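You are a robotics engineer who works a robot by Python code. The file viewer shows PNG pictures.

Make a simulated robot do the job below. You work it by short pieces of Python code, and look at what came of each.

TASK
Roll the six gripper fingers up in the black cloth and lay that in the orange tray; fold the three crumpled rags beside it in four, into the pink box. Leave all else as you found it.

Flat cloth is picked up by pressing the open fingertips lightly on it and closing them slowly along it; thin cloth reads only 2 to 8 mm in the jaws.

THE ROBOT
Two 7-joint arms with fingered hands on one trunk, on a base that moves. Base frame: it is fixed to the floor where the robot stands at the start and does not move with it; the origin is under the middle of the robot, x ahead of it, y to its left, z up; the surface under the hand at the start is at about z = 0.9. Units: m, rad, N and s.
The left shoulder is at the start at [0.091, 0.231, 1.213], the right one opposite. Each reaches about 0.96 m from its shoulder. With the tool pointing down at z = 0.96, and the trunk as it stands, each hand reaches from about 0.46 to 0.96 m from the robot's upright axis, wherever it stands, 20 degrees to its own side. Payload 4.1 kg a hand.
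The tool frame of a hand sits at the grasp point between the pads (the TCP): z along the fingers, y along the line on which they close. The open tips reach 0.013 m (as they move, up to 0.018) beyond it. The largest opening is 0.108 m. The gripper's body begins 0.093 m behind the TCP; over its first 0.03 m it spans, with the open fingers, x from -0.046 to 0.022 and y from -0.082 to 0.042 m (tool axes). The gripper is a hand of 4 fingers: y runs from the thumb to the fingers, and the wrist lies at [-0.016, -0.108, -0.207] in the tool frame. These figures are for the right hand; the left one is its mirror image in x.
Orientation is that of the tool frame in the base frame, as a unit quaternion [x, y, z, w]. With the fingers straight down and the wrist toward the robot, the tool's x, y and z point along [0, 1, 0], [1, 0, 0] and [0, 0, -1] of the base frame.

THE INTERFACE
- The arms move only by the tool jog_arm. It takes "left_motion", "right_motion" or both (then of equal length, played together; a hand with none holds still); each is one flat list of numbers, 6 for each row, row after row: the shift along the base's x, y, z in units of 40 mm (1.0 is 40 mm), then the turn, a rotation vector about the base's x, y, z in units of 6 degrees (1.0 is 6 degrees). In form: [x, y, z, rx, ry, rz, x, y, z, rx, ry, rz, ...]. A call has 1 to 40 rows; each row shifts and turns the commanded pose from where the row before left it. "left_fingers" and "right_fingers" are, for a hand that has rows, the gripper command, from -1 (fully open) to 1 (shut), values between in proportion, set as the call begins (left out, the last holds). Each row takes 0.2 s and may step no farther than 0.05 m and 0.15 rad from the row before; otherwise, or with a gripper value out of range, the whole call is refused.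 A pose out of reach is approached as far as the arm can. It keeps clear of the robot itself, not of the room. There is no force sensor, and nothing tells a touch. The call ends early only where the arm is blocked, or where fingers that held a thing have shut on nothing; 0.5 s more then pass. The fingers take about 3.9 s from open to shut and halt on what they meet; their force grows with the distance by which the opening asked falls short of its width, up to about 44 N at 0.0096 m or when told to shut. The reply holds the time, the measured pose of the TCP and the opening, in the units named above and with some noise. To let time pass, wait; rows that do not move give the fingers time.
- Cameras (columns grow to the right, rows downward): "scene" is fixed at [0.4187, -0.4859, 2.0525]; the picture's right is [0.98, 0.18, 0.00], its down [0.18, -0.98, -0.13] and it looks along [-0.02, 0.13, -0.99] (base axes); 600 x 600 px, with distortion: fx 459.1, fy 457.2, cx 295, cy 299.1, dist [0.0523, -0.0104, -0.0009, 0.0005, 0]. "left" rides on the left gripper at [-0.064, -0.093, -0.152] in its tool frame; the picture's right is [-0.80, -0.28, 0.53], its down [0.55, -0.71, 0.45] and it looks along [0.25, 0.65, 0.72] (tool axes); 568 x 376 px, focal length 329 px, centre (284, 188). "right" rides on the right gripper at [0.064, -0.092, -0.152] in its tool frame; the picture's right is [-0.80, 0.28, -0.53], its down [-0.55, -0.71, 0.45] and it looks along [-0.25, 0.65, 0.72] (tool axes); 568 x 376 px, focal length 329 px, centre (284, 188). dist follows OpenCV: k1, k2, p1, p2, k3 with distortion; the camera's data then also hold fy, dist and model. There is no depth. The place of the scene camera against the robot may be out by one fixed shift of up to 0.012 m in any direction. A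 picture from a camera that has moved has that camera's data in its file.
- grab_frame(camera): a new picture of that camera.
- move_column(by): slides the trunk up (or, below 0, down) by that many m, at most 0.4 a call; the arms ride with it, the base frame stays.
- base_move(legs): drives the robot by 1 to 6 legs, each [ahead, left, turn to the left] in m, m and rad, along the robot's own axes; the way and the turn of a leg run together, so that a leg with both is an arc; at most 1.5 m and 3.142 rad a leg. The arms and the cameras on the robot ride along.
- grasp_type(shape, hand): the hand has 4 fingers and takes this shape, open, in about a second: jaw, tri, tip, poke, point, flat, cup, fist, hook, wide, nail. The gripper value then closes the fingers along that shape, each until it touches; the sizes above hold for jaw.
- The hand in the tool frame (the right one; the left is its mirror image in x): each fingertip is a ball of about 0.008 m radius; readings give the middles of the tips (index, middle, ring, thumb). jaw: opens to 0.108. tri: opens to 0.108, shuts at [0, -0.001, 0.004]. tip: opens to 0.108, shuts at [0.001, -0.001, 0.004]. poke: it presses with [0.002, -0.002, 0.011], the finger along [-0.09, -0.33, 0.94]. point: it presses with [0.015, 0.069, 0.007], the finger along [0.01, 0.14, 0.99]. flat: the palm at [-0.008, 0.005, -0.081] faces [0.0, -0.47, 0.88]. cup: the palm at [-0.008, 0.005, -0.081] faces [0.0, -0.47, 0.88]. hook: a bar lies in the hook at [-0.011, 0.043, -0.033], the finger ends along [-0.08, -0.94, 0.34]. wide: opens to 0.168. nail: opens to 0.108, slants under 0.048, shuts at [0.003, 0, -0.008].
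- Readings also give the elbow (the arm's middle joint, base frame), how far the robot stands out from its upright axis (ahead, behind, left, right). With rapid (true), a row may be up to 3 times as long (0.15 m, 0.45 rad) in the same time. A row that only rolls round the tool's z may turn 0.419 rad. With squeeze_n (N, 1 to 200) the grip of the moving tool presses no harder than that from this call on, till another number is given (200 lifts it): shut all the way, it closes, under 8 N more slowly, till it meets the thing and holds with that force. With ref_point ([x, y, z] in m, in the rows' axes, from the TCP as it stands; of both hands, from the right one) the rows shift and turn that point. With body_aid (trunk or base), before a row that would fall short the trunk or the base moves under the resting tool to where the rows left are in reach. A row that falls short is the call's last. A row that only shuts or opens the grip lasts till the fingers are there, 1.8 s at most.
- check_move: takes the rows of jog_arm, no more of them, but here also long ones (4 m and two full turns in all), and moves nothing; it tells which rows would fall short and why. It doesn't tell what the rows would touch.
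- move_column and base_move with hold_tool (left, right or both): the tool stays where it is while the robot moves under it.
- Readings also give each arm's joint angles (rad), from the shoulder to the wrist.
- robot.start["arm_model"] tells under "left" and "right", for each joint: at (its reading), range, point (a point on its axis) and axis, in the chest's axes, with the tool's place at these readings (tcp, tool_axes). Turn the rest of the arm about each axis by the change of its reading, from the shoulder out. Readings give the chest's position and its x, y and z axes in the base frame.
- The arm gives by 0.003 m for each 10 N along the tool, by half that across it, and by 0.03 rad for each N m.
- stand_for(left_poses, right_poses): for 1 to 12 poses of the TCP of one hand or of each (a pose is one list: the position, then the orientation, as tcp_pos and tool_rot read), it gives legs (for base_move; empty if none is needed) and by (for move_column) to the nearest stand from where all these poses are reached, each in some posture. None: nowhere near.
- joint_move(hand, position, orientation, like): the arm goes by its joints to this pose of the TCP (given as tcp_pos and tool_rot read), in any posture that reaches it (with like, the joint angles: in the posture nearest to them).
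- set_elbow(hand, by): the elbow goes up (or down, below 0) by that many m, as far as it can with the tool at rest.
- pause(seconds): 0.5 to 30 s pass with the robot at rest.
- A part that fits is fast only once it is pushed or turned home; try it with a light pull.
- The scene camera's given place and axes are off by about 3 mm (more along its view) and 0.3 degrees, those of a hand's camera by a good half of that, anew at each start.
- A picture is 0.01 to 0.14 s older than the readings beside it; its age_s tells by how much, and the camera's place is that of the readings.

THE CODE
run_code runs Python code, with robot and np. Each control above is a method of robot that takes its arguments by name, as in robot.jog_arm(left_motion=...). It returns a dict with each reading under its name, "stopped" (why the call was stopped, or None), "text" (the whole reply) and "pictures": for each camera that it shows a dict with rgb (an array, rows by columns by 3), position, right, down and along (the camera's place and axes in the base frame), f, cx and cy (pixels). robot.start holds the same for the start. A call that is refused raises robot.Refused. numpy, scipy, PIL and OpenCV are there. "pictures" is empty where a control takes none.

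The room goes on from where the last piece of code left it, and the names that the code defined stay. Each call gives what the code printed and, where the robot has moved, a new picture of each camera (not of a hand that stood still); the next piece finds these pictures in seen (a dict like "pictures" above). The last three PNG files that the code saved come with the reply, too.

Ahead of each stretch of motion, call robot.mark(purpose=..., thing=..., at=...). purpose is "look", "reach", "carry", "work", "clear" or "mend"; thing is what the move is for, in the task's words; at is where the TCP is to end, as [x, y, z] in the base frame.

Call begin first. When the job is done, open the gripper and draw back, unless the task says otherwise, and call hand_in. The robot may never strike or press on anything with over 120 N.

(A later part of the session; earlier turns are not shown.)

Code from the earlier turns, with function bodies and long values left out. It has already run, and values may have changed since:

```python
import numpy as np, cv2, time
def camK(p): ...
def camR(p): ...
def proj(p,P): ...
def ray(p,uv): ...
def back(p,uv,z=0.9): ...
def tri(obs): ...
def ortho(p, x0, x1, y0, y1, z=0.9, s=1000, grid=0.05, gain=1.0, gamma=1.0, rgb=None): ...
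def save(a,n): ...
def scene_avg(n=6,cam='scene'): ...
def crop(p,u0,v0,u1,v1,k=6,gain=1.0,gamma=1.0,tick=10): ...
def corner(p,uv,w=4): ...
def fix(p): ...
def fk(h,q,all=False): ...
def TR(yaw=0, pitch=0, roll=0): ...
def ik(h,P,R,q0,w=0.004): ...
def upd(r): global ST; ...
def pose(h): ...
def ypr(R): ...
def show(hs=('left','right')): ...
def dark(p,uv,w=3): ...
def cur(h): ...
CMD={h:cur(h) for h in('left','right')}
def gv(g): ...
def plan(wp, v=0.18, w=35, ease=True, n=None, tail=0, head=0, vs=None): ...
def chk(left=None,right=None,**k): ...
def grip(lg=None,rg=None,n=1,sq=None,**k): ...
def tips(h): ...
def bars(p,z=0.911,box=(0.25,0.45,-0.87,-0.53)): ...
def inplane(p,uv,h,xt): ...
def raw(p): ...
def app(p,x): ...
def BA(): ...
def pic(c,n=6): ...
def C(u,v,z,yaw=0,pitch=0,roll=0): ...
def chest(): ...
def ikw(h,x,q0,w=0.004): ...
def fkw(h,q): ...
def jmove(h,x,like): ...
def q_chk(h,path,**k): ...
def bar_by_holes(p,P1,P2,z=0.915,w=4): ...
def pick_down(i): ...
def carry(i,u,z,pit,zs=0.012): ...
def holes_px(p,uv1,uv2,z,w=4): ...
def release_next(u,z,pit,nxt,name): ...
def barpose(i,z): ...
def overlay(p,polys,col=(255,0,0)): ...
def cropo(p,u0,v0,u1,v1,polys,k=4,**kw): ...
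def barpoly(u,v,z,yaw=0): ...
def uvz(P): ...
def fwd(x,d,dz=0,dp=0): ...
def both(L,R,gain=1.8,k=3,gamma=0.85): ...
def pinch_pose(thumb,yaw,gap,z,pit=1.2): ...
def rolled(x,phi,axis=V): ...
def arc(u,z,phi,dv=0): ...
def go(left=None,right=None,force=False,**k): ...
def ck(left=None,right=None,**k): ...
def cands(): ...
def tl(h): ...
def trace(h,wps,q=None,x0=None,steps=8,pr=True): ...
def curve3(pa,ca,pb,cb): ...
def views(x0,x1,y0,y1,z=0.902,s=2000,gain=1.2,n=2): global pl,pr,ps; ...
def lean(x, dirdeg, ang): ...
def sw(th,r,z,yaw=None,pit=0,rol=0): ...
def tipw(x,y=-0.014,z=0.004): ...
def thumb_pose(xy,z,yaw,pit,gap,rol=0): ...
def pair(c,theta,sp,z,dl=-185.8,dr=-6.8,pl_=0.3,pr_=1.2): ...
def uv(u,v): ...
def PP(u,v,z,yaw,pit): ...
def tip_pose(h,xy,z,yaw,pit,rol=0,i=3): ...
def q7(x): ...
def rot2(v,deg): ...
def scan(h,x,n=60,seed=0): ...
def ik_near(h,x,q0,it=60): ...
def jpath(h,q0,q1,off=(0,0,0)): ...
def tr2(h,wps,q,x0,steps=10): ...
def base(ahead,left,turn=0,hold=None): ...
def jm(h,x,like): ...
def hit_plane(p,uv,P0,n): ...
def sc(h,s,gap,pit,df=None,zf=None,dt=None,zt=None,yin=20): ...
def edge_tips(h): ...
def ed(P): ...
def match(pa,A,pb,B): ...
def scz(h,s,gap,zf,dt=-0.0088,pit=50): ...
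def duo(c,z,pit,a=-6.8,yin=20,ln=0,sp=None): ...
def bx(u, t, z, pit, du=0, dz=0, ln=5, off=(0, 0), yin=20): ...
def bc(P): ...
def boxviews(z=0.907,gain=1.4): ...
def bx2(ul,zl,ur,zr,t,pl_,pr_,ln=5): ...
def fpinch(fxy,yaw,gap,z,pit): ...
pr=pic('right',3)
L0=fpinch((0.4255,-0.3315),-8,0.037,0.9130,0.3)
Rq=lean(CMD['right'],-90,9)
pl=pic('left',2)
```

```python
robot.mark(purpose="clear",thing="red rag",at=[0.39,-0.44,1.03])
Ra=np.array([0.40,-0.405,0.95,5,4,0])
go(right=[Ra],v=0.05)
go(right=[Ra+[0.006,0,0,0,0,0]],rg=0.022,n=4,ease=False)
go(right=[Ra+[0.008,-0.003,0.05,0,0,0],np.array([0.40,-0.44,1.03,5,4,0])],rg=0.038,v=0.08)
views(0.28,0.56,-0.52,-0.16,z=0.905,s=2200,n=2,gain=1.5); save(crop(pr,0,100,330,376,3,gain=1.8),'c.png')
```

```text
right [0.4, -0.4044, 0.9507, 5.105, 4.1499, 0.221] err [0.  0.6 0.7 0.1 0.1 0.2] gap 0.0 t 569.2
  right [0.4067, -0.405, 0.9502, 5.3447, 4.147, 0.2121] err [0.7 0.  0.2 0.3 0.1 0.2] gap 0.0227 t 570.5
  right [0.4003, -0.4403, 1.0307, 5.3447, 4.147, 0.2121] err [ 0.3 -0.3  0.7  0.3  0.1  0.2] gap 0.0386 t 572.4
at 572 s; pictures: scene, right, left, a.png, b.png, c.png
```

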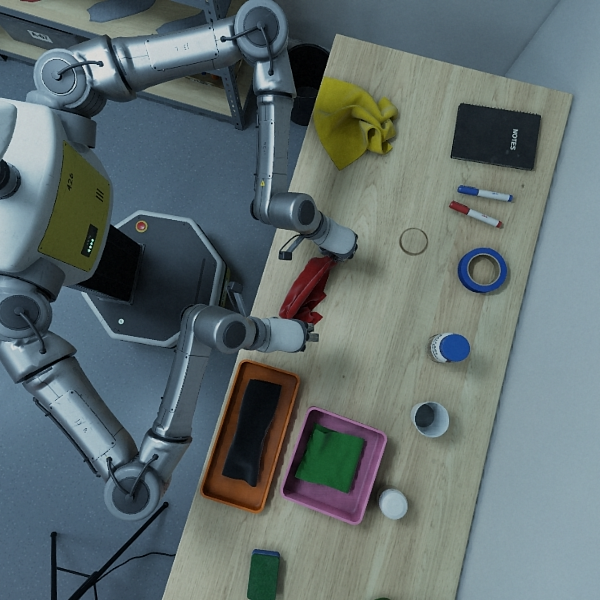

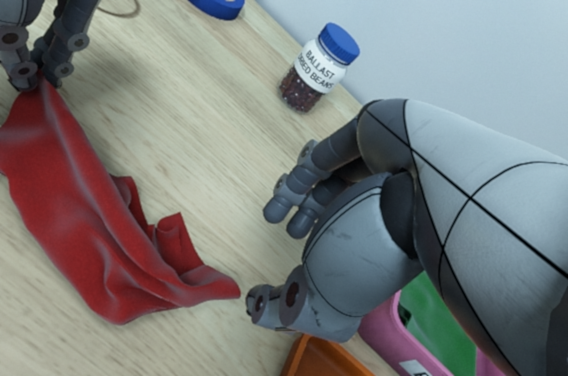

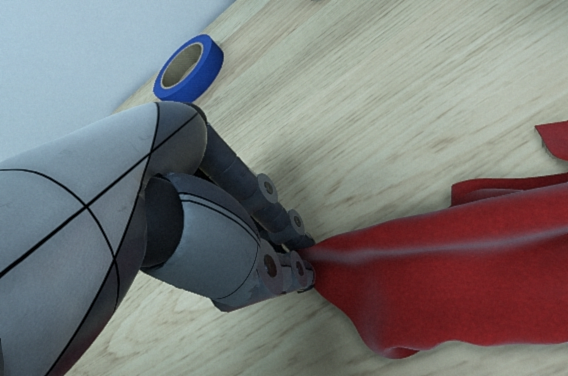

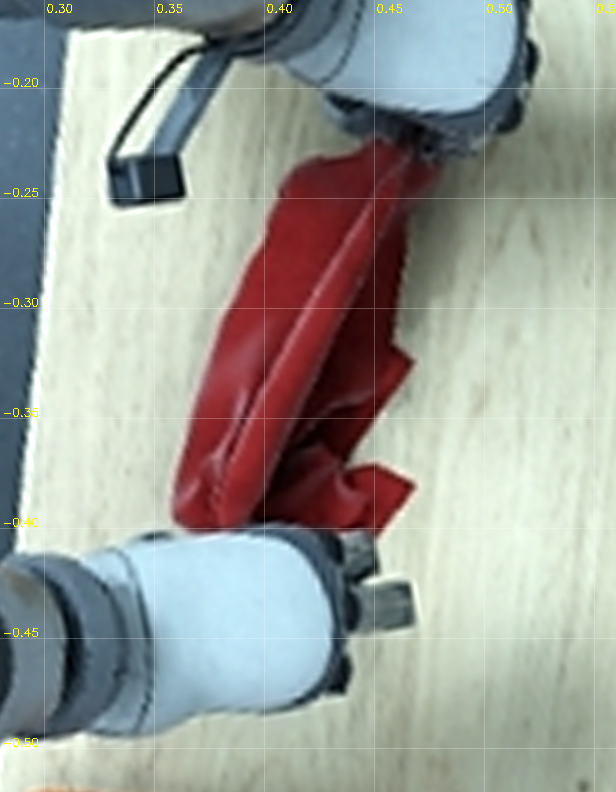

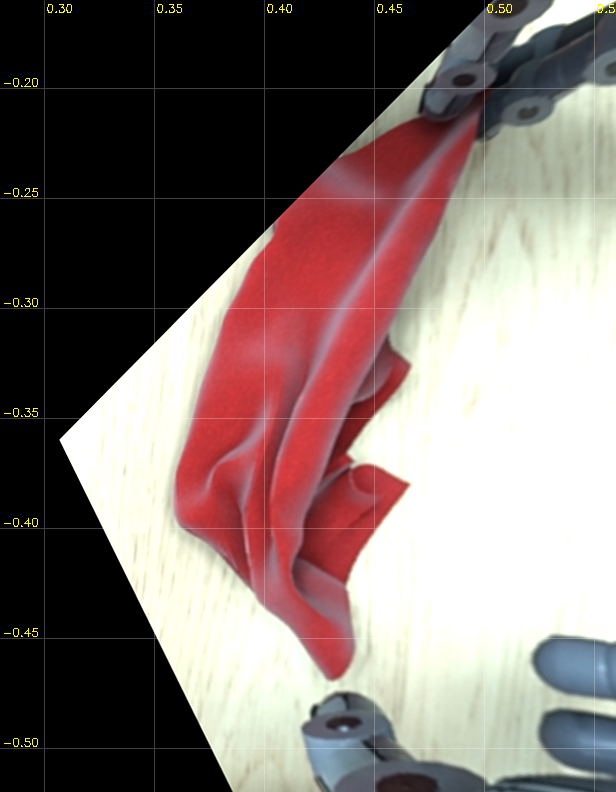

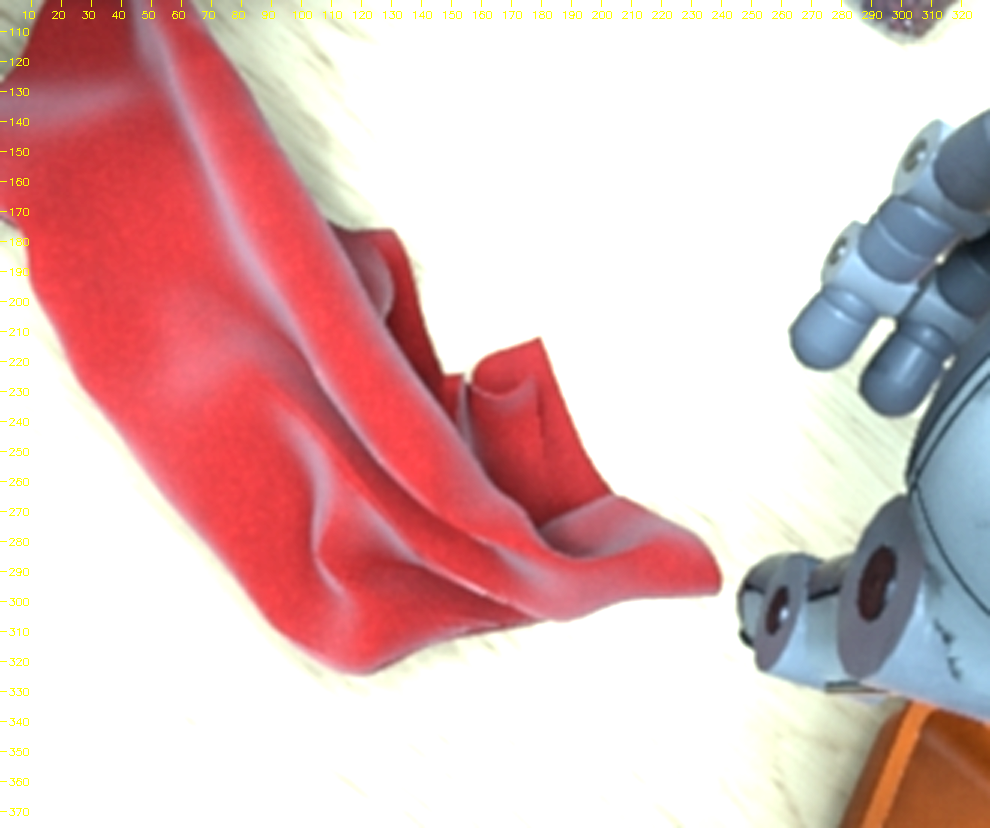

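```python
Lw=[np.array([0.46,-0.25,1.05,-8,6,0]),np.array([0.46,-0.25,1.25,-10,15,0])]
Rw=[np.array([0.39,-0.43,1.06,15,15,0]),np.array([0.38,-0.41,1.10,30,35,0])]
print(ck(left=Lw,right=Rw,v=0.11))
robot.mark(purpose="mend",thing="shake out the red rag",at=Lw[-1][:3].tolist())
go(left=Lw,right=Rw,v=0.11); upd(robot.pause(seconds=0.8))
pl=pic('left',2); pr=pic('right',2); ps=pic('scene',2)
save(pr['rgb'],'a.png'); save(crop(ps,280,190,400,330,6,gain=1.6),'b.png')
```

```text
(15, 'every row is in reach')
  left [0.46, -0.2509, 1.2509, -9.7981, 14.9242, -0.107] err [ 0.  -0.9  0.9  0.2 -0.1 -0.1] gap 0.0 t 575.9
  right [0.3805, -0.4108, 1.1007, 29.9102, 35.3078, 0.385] err [ 0.5 -0.8  0.7 -0.1  0.3  0.4] gap 0.0386 t 575.9
at 577 s; pictures: scene, right, left, a.png, b.png
```

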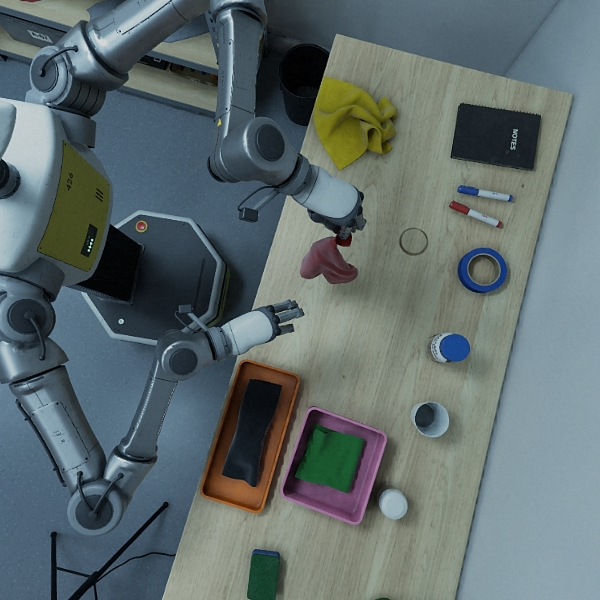

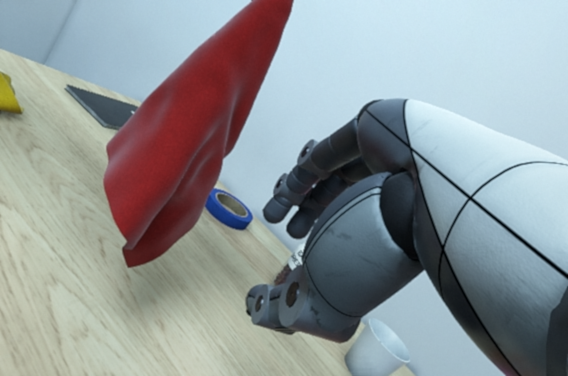

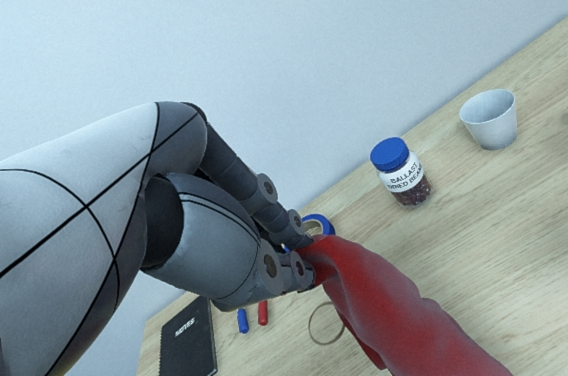

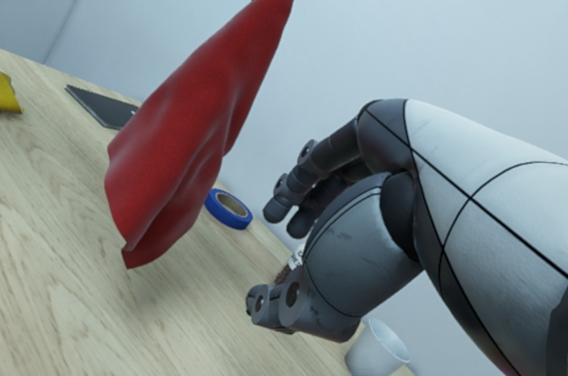

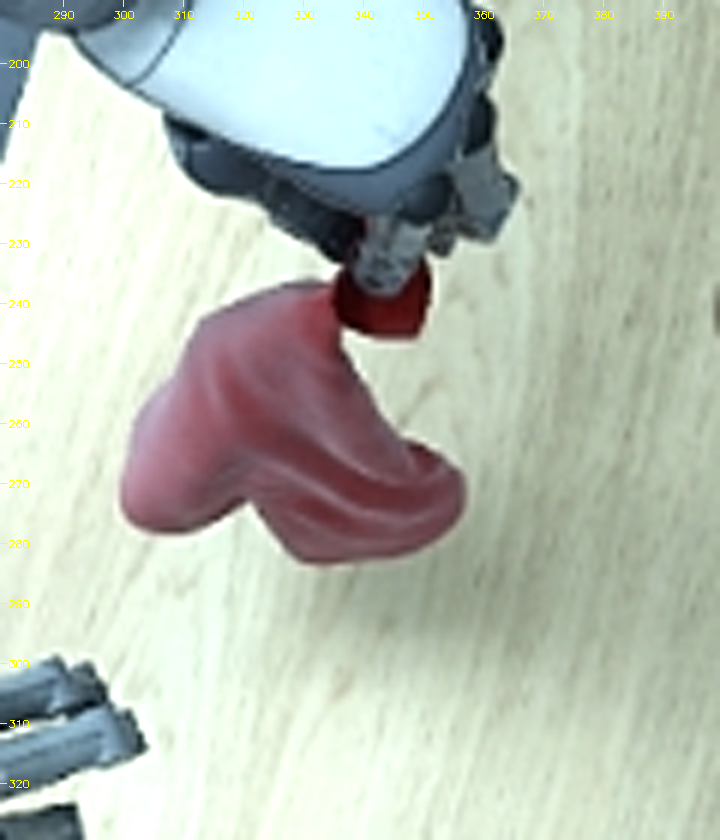

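```python
pl=pic('left',3); pr=pic('right',3); ps=pic('scene',3)
save(crop(pr,80,60,280,290,4,gain=2.0),'a.png'); save(crop(pl,290,210,540,376,4,gain=1.9),'b.png')
for uv_ in ((127,267),(123,248),(107,148),(225,158),(105,185),(165,255)):
    v=ray(pr,[uv_])[0]; out=[]
    for d in (0.24,0.27,0.30,0.33):
        t=d/np.linalg.norm(v[:2]); P=pr['position']+v*t; out.append((P.round(3).tolist(),np.round(proj(ps,P)[0]).tolist()))
    print(uv_,out)
```

```text
(127, 267) [([0.412, -0.317, 0.99], [306.0, 283.0]), ([0.438, -0.302, 0.967], [317.0, 280.0]), ([0.464, -0.287, 0.945], [328.0, 278.0]), ([0.49, -0.272, 0.922], [339.0, 275.0])]
(123, 248) [([0.406, -0.308, 1.004], [304.0, 278.0]), ([0.432, -0.292, 0.983], [316.0, 275.0]), ([0.457, -0.276, 0.962], [327.0, 272.0]), ([0.482, -0.259, 0.941], [337.0, 269.0])]
(107, 148) [([0.378, -0.273, 1.071], [295.0, 255.0]), ([0.4, -0.252, 1.059], [306.0, 249.0]), ([0.421, -0.231, 1.047], [317.0, 243.0]), ([0.443, -0.21, 1.034], [328.0, 237.0])]
(225, 158) [([0.419, -0.33, 1.111], [309.0, 280.0]), ([0.446, -0.316, 1.103], [323.0, 277.0]), ([0.472, -0.303, 1.096], [336.0, 273.0]), ([0.499, -0.289, 1.088], [349.0, 270.0])]
(105, 185) [([0.386, -0.281, 1.045], [298.0, 261.0]), ([0.408, -0.261, 1.03], [309.0, 256.0]), ([0.431, -0.241, 1.014], [320.0, 251.0]), ([0.453, -0.222, 0.998], [330.0, 246.0])]
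(165, 255) [([0.421, -0.334, 1.017], [308.0, 289.0]), ([0.448, -0.321, 0.997], [321.0, 287.0]), ([0.475, -0.308, 0.978], [332.0, 285.0]), ([0.502, -0.295, 0.959], [343.0, 283.0])]
at 578 s; pictures: a.png, b.png
```

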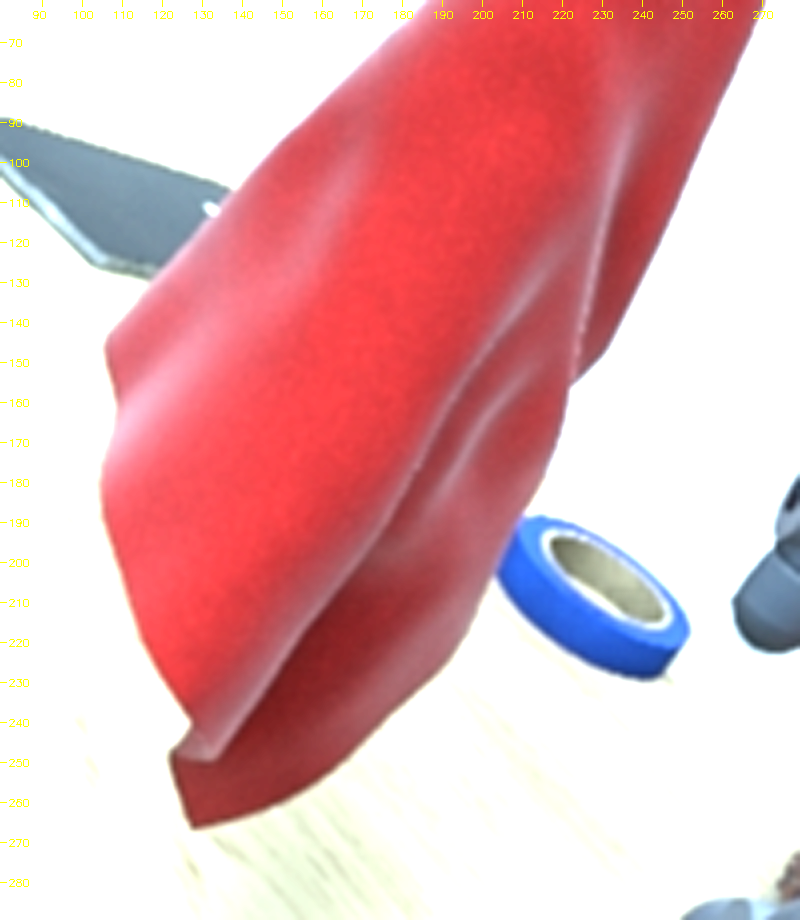

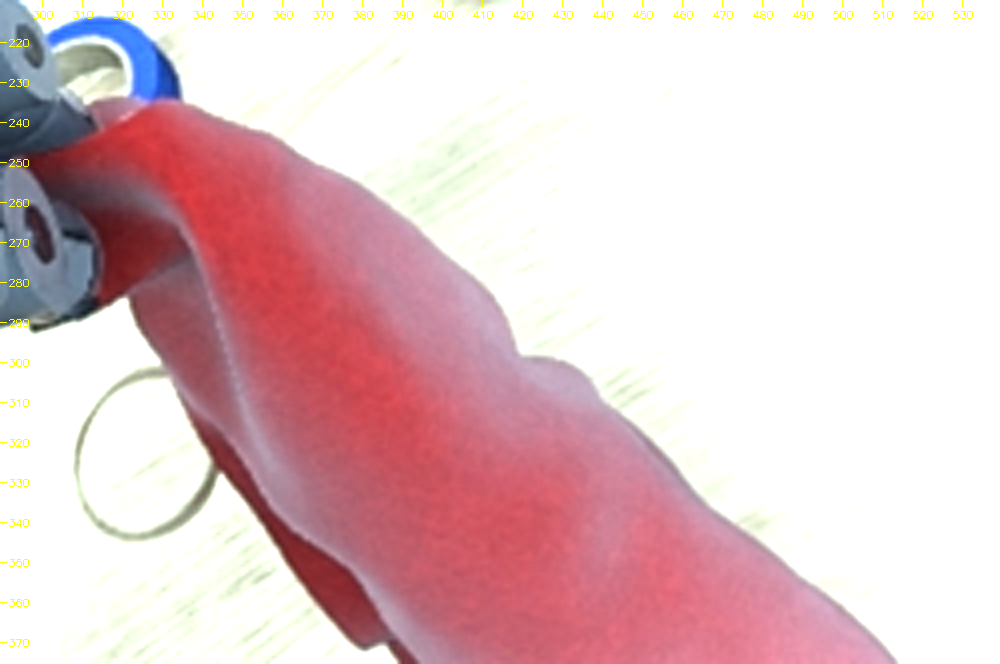

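```python
Lw=[np.array([0.555,-0.315,1.235,-50,18,0]),np.array([0.53,-0.30,1.185,-55,15,0]),np.array([0.45,-0.235,1.08,-58,10,0]),np.array([0.37,-0.165,0.975,-58,6,0])]
R_=CMD['right'].copy(); R2=np.array([0.40,-0.44,1.08,18,18,0]); R3=np.array([0.44,-0.41,1.04,10,8,0])
Rw=[R_+[0,-0.02,0,0,0,0],R_+[0,-0.03,0,0,0,0],R2,R3]
print(ck(left=Lw,right=Rw,v=0.09,w=25))
robot.mark(purpose="mend",thing="lay the red rag out",at=Lw[-1][:3].tolist())
go(left=Lw,right=Rw,vs=[0.09,0.07,0.10,0.10],w=25)
views(0.30,0.66,-0.46,-0.10,z=0.905,s=2200,n=3,gain=1.6)
```

```text
(29, 'every row is in reach')
  left [0.3699, -0.1649, 0.9751, -57.912, 5.5579, -0.1672] err [-0.1  0.1  0.1  0.1 -0.4 -0.2] gap 0.0 t 584.0
  right [0.4402, -0.4095, 1.0405, 10.1329, 8.2663, 0.4892] err [0.2 0.5 0.5 0.1 0.3 0.5] gap 0.0386 t 584.0
at 584 s; pictures: scene, right, left, a.png, b.png, c.png
```

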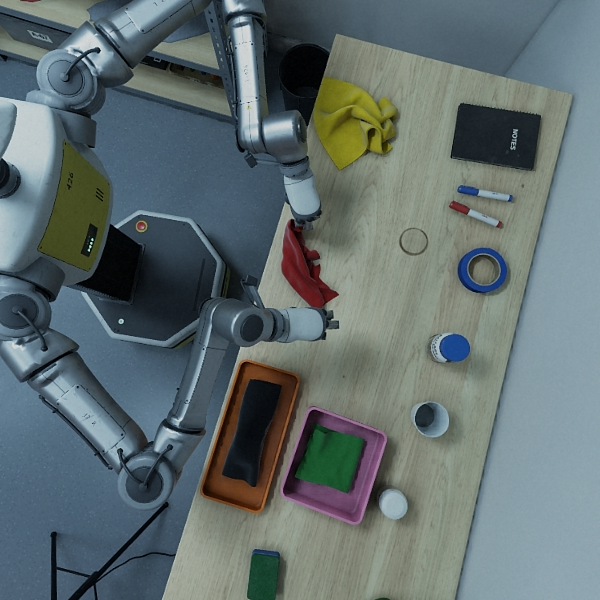

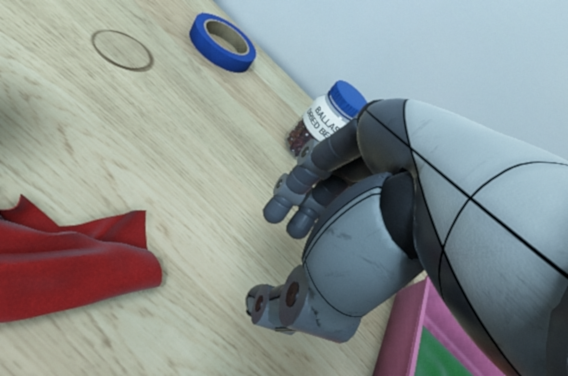

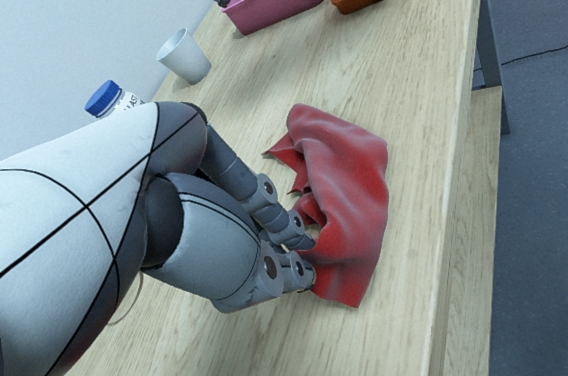

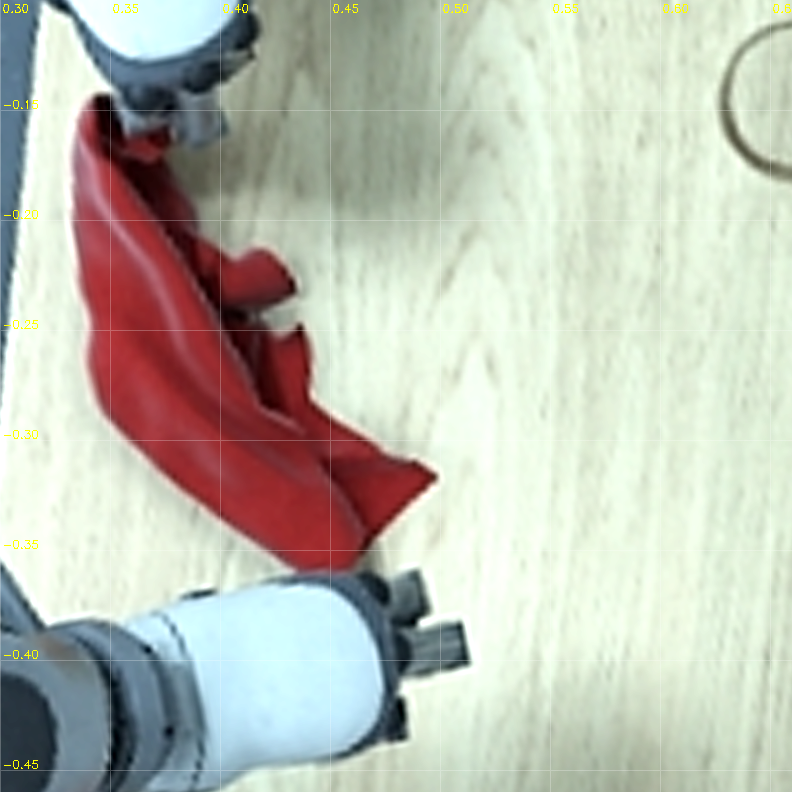

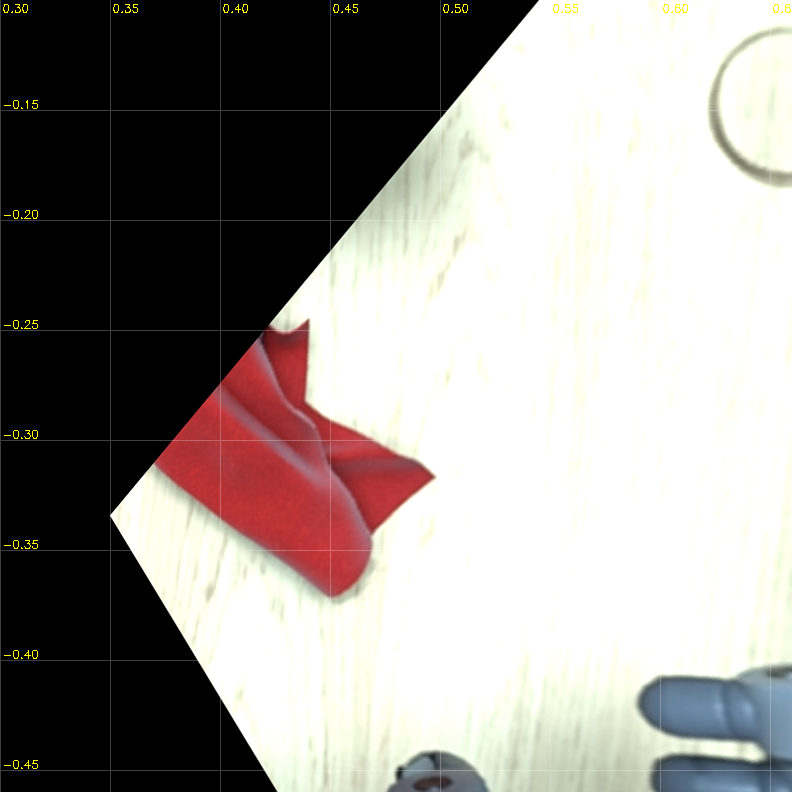

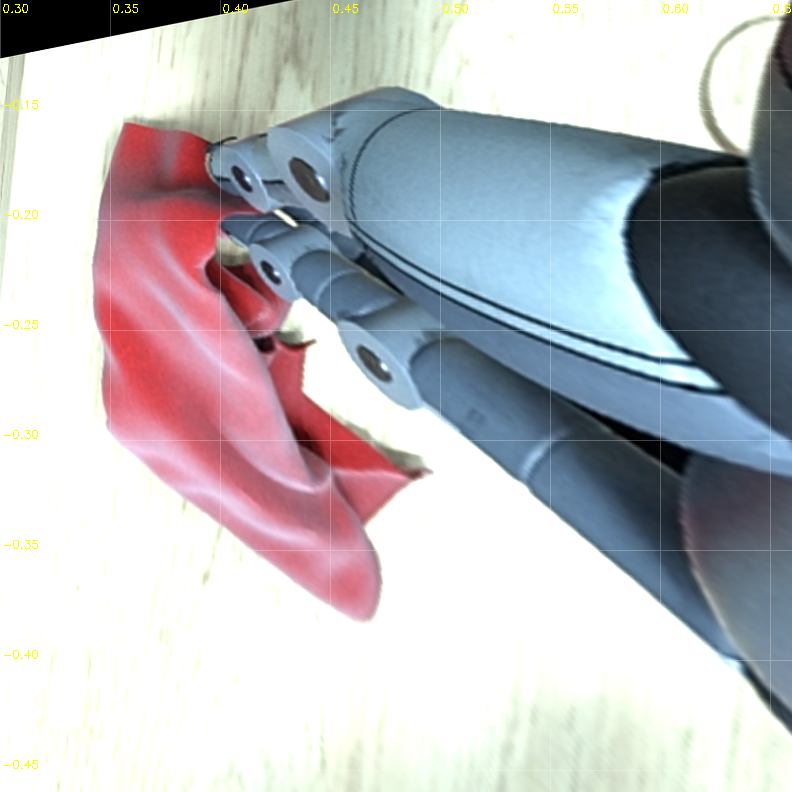

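```python
ps=pic('scene',8); pl=pic('left',4); pr=pic('right',4)
save(ortho(ps,0.33,0.52,-0.38,-0.14,z=0.908,s=4000,grid=0.02,gain=2.0),'a.png'); save(crop(pl,250,95,400,320,5,gain=2.0),'b.png'); save(crop(pr,0,170,180,330,6,gain=2.0),'c.png')
```

```text
at 584 s; pictures: a.png, b.png, c.png
```

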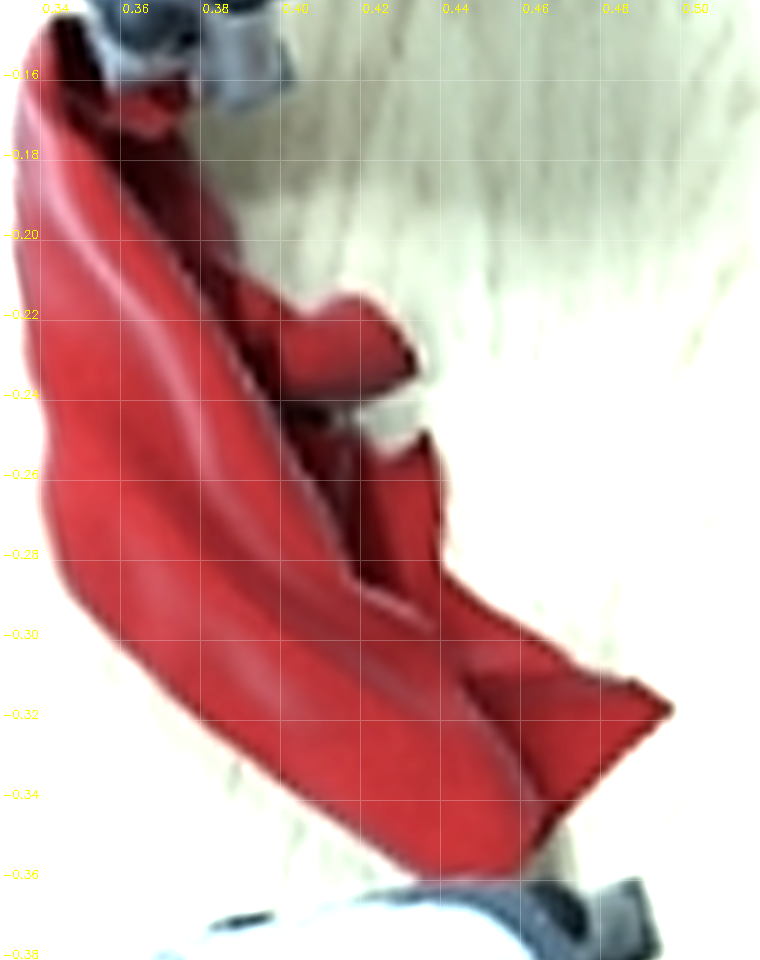

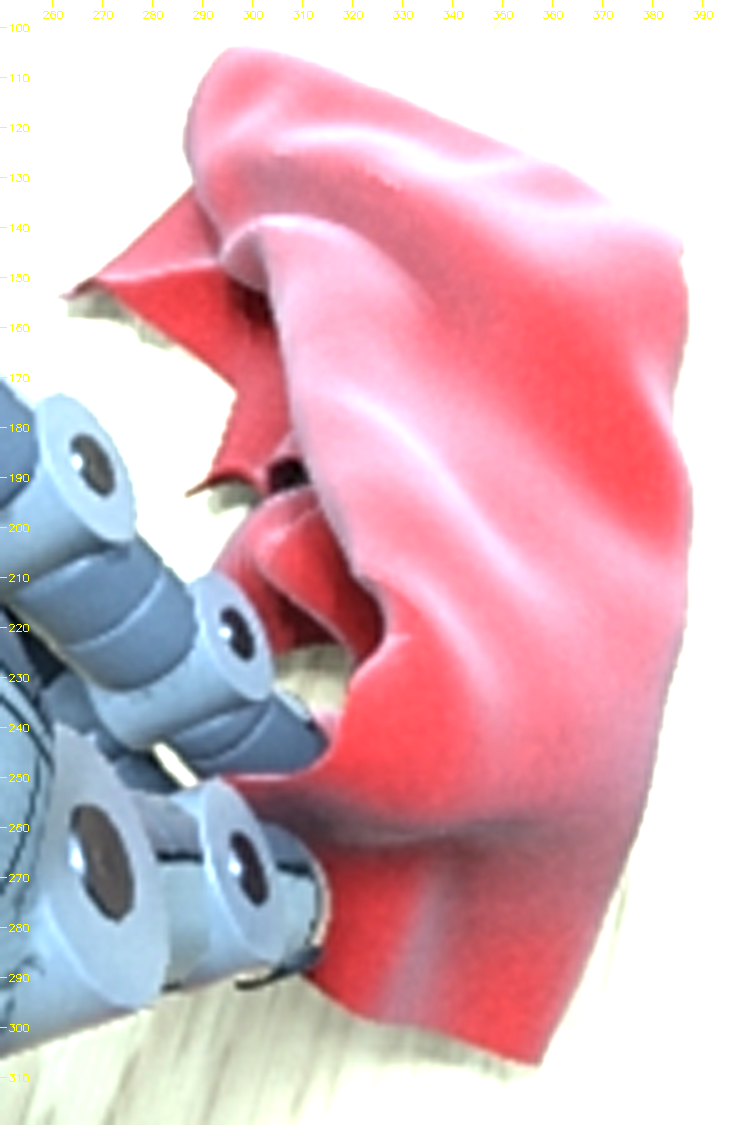

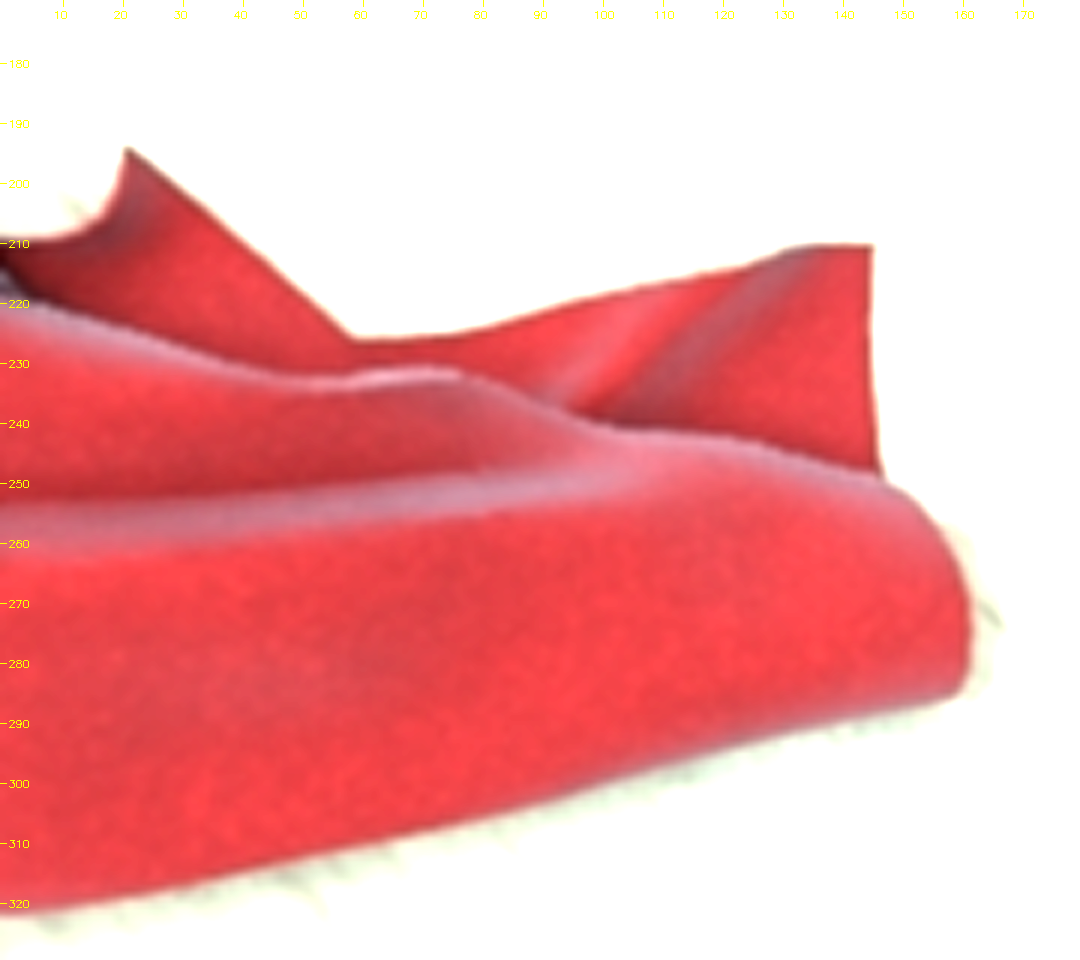

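```python
print(tri([(pr,(21,194)),(pl,(287,193.5))]), tri([(pr,(145,210)),(pl,(262,154))]))
T1=tip_pose('right',(0.434,-0.275),0.965,42,8); T2=tip_pose('right',(0.431,-0.2635),0.93,48,7); T3=tip_pose('right',(0.4305,-0.263),0.9083,48,7)
print(ck(right=[T1,T2,T3],v=0.08))
robot.mark(purpose="mend",thing="side corner of the red rag",at=T3[:3].tolist())
go(right=[T1,T2,T3],vs=[0.10,0.06,0.035],w=25); print(tips('right')); show()
pr=pic('right',2); save(crop(pr,120,200,340,376,5,gain=1.9),'a.png')
```

```text
(array([ 0.436 , -0.249 ,  0.9132]), [0.6402899644081954, 0.4745872177433633]) (array([ 0.4986, -0.3163,  0.9025]), [0.8342396311302591, 0.6490796135347313])
(16, 'every row is in reach')
  right [0.4478, -0.2405, 0.9171, 48.0511, 7.0562, 0.4951] err [-0.   1.   2.5  0.1  0.1  0.5] gap 0.0389 t 587.8
[[ 0.4592 -0.2152  0.9162]
 [ 0.4736 -0.2261  0.9164]
 [ 0.4579 -0.2698  0.9754]
 [ 0.4308 -0.2619  0.9101]]
left [0.3694, -0.1642, 0.9754] [-57.9   5.7  -0.2] gap 0.0 q [1.312, 1.199, -1.4, 2.248, 1.166, -0.656, 0.487] elb [0.136, 0.244, 1.226]
right [0.4478, -0.2405, 0.9171] [48.1  7.1  0.5] gap 0.0389 q [1.103, 0.668, -1.178, 1.899, 0.792, -0.965, 0.717] elb [0.228, -0.663, 1.083]
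t 587.8 stopped None base [-0.2023, -0.278, 0.016] chest [-0.1966, -0.2822, 1.1862]
at 588 s; pictures: scene, right, a.png
```

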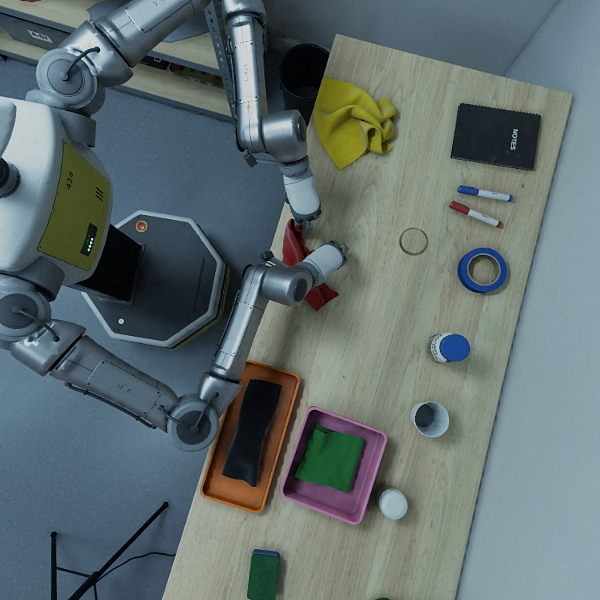

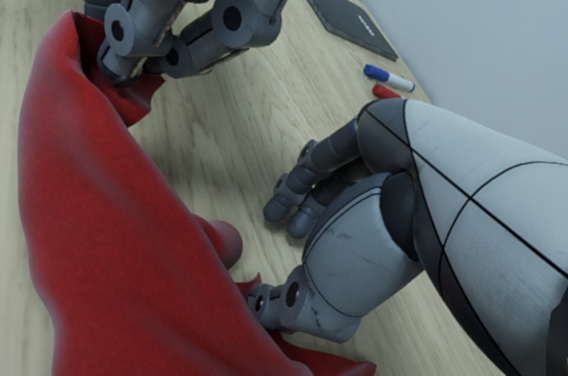

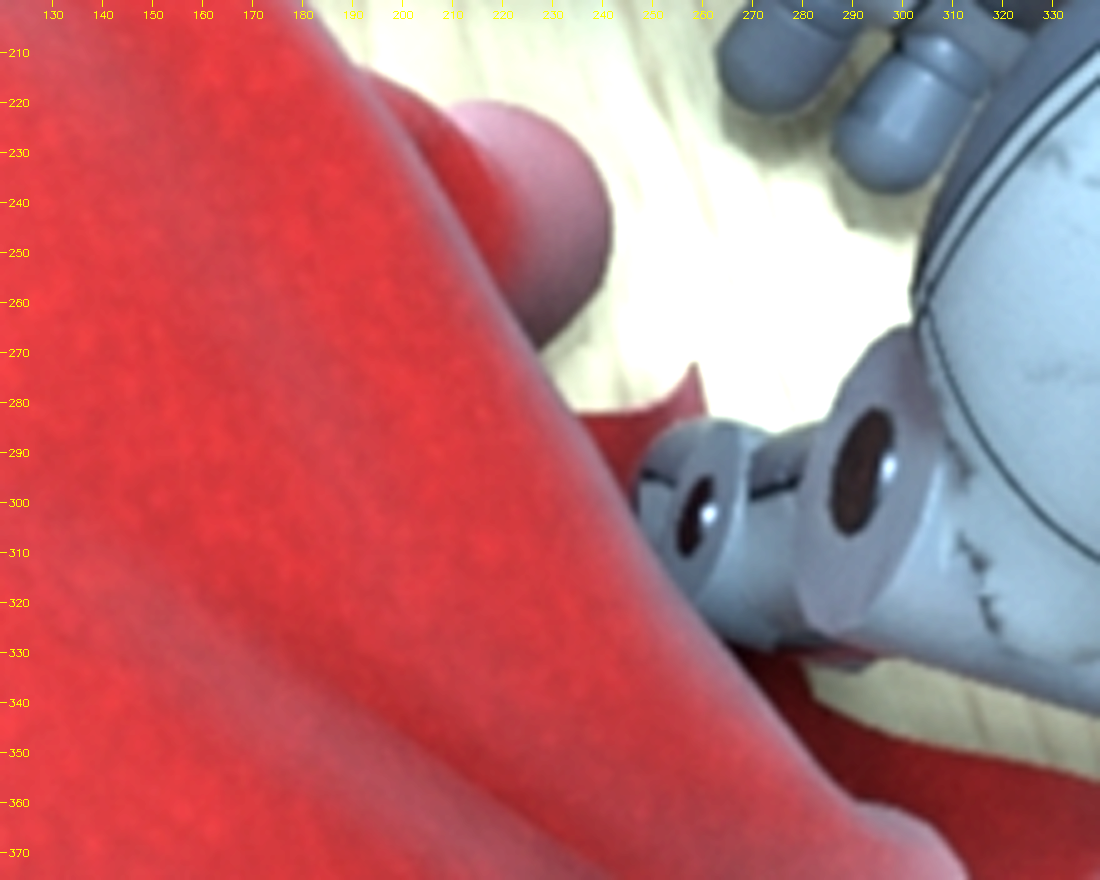

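```python
T4=T3+[0.075,0.0,0,0,0,0]
go(right=[T4],v=0.045); print(tips('right'))
views(0.33,0.60,-0.38,-0.12,z=0.905,s=3000,n=3,gain=1.8); save(crop(pr,0,150,330,376,3,gain=1.9),'b.png'); save(crop(pl,200,60,420,320,4,gain=1.9),'c.png')
```

```text
right [0.5219, -0.2405, 0.9173, 48.0477, 6.9084, 0.5614] err [-0.9  1.   2.7  0.  -0.1  0.6] gap 0.0383 t 590.3
[[ 0.5333 -0.2152  0.9164]
 [ 0.5477 -0.2261  0.9166]
 [ 0.5321 -0.2698  0.9756]
 [ 0.5049 -0.2619  0.9104]]
at 590 s; pictures: scene, right, a.png, b.png, c.png
```

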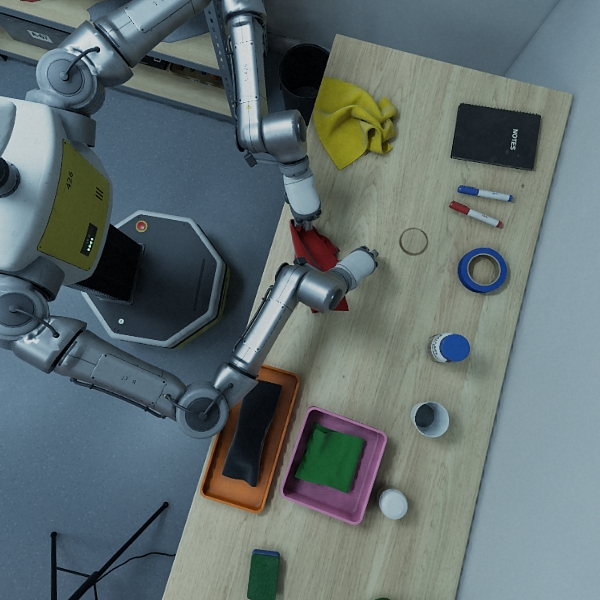

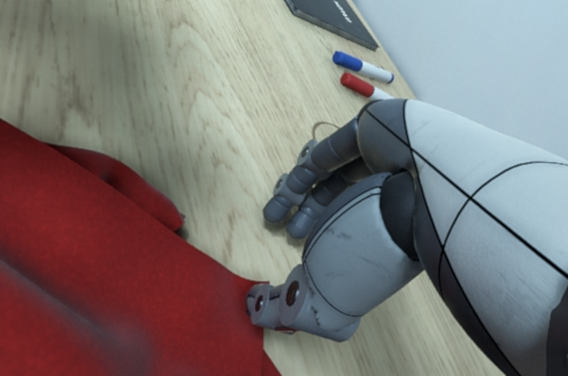

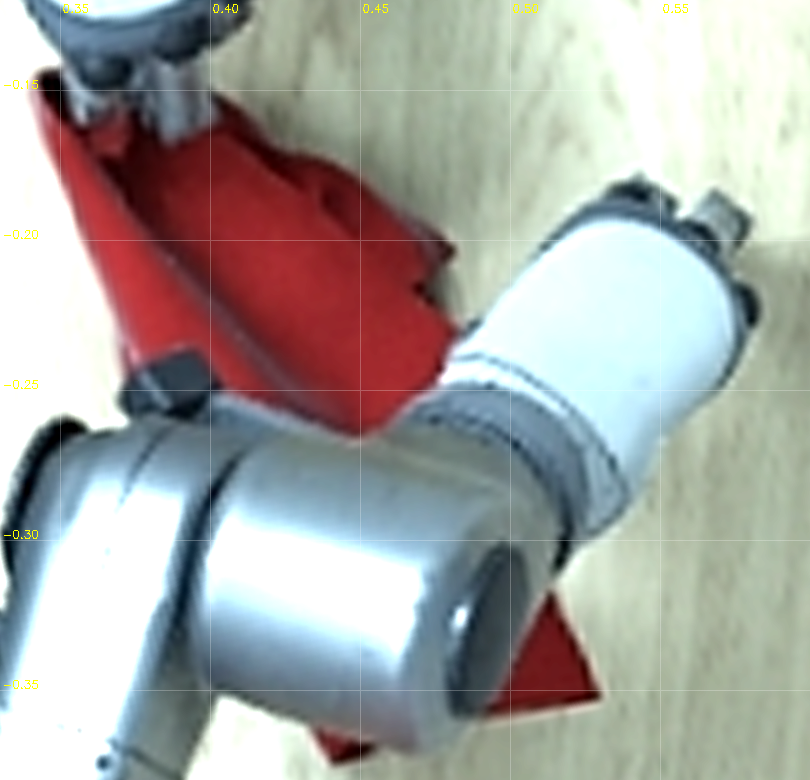

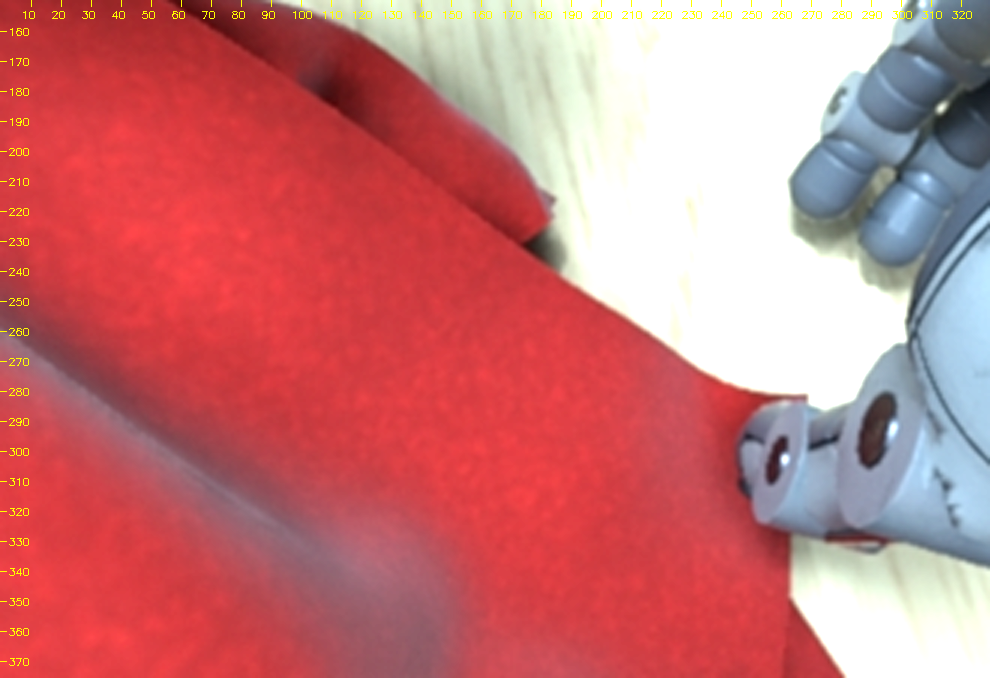

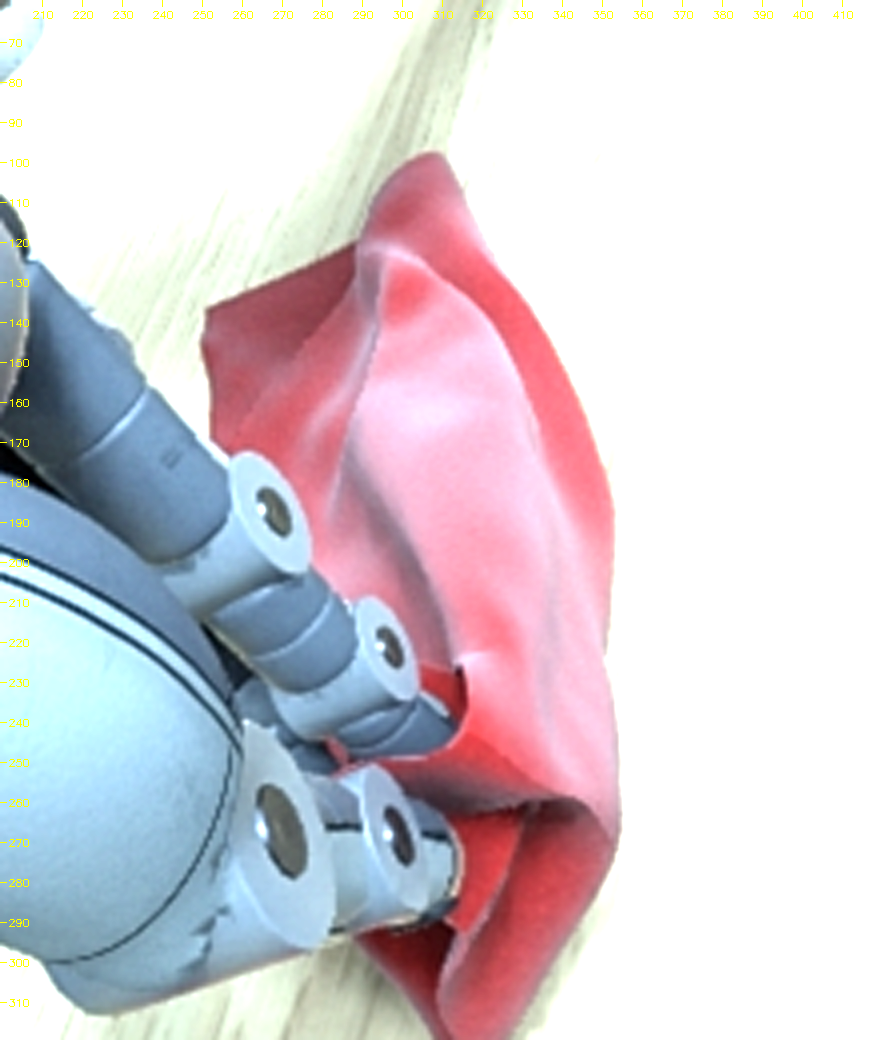

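```python
for uv_ in ((268,281),(240,277),(215,260),(175,231),(263,330),(263,348),(261,376)): print(uv_,back(pr,uv_,0.903).round(4))
save(ortho(pr,0.40,0.56,-0.34,-0.18,z=0.903,s=5000,grid=0.02,gain=1.9),'a.png')
```

```text
(268, 281) [[ 0.5195 -0.2515  0.903 ]]
(240, 277) [[ 0.5024 -0.2453  0.903 ]]
(215, 260) [[ 0.4909 -0.233   0.903 ]]
(175, 231) [[ 0.4735 -0.2131  0.903 ]]
(263, 330) [[ 0.5052 -0.2751  0.903 ]]
(263, 348) [[ 0.5017 -0.2831  0.903 ]]
(261, 376) [[ 0.4956 -0.294   0.903 ]]
at 590 s; pictures: a.png
```

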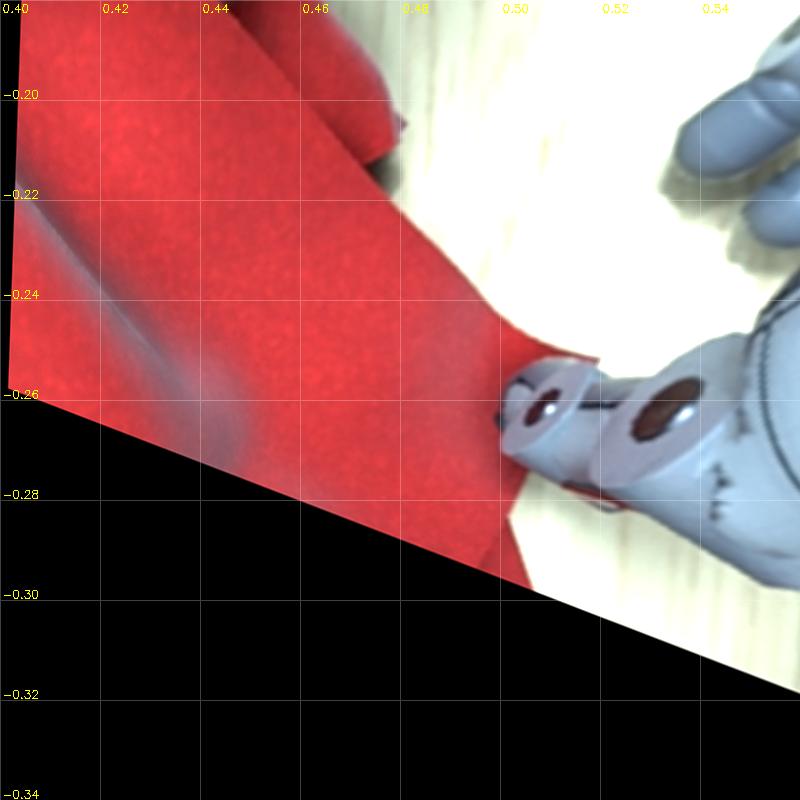

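```python
R0=fpinch((0.489,-0.2535),58,0.038,0.9128,1.0)
robot.mark(purpose="reach",thing="second corner of the red rag",at=R0[:3].tolist())
L_=CMD['left'].copy(); La=L_+[0.002,-0.001,-0.032,0,0,0]; Lb=L_+[0.004,-0.002,-0.036,0,0,0]
go(left=[La,Lb,Lb],right=[CMD['right'],CMD['right']+[0,0,0.022,0,-2,0],R0+[0,0,0.03,0,0,0]],vs=[0.05,0.05,0.07])
pr=pic('right',3); save(ortho(pr,0.40,0.56,-0.34,-0.18,z=0.903,s=5000,grid=0.02,gain=1.9),'a.png'); print(tips('right'))
```

```text
left [0.3733, -0.1682, 0.9394, -57.912, 5.5579, -0.1672] err [-0.7 -1.2  0.4  0.1 -0.4 -0.2] gap 0.0 t 593.8
  right [0.4751, -0.2759, 0.9435, 58.0565, 1.291, 0.4888] err [0.4 0.5 0.7 0.1 0.3 0.5] gap 0.0386 t 593.8
[[ 0.4818 -0.2492  0.94  ]
 [ 0.4979 -0.2575  0.94  ]
 [ 0.4933 -0.298   1.003 ]
 [ 0.4621 -0.3     0.9399]]
at 594 s; pictures: scene, right, left, a.png
```

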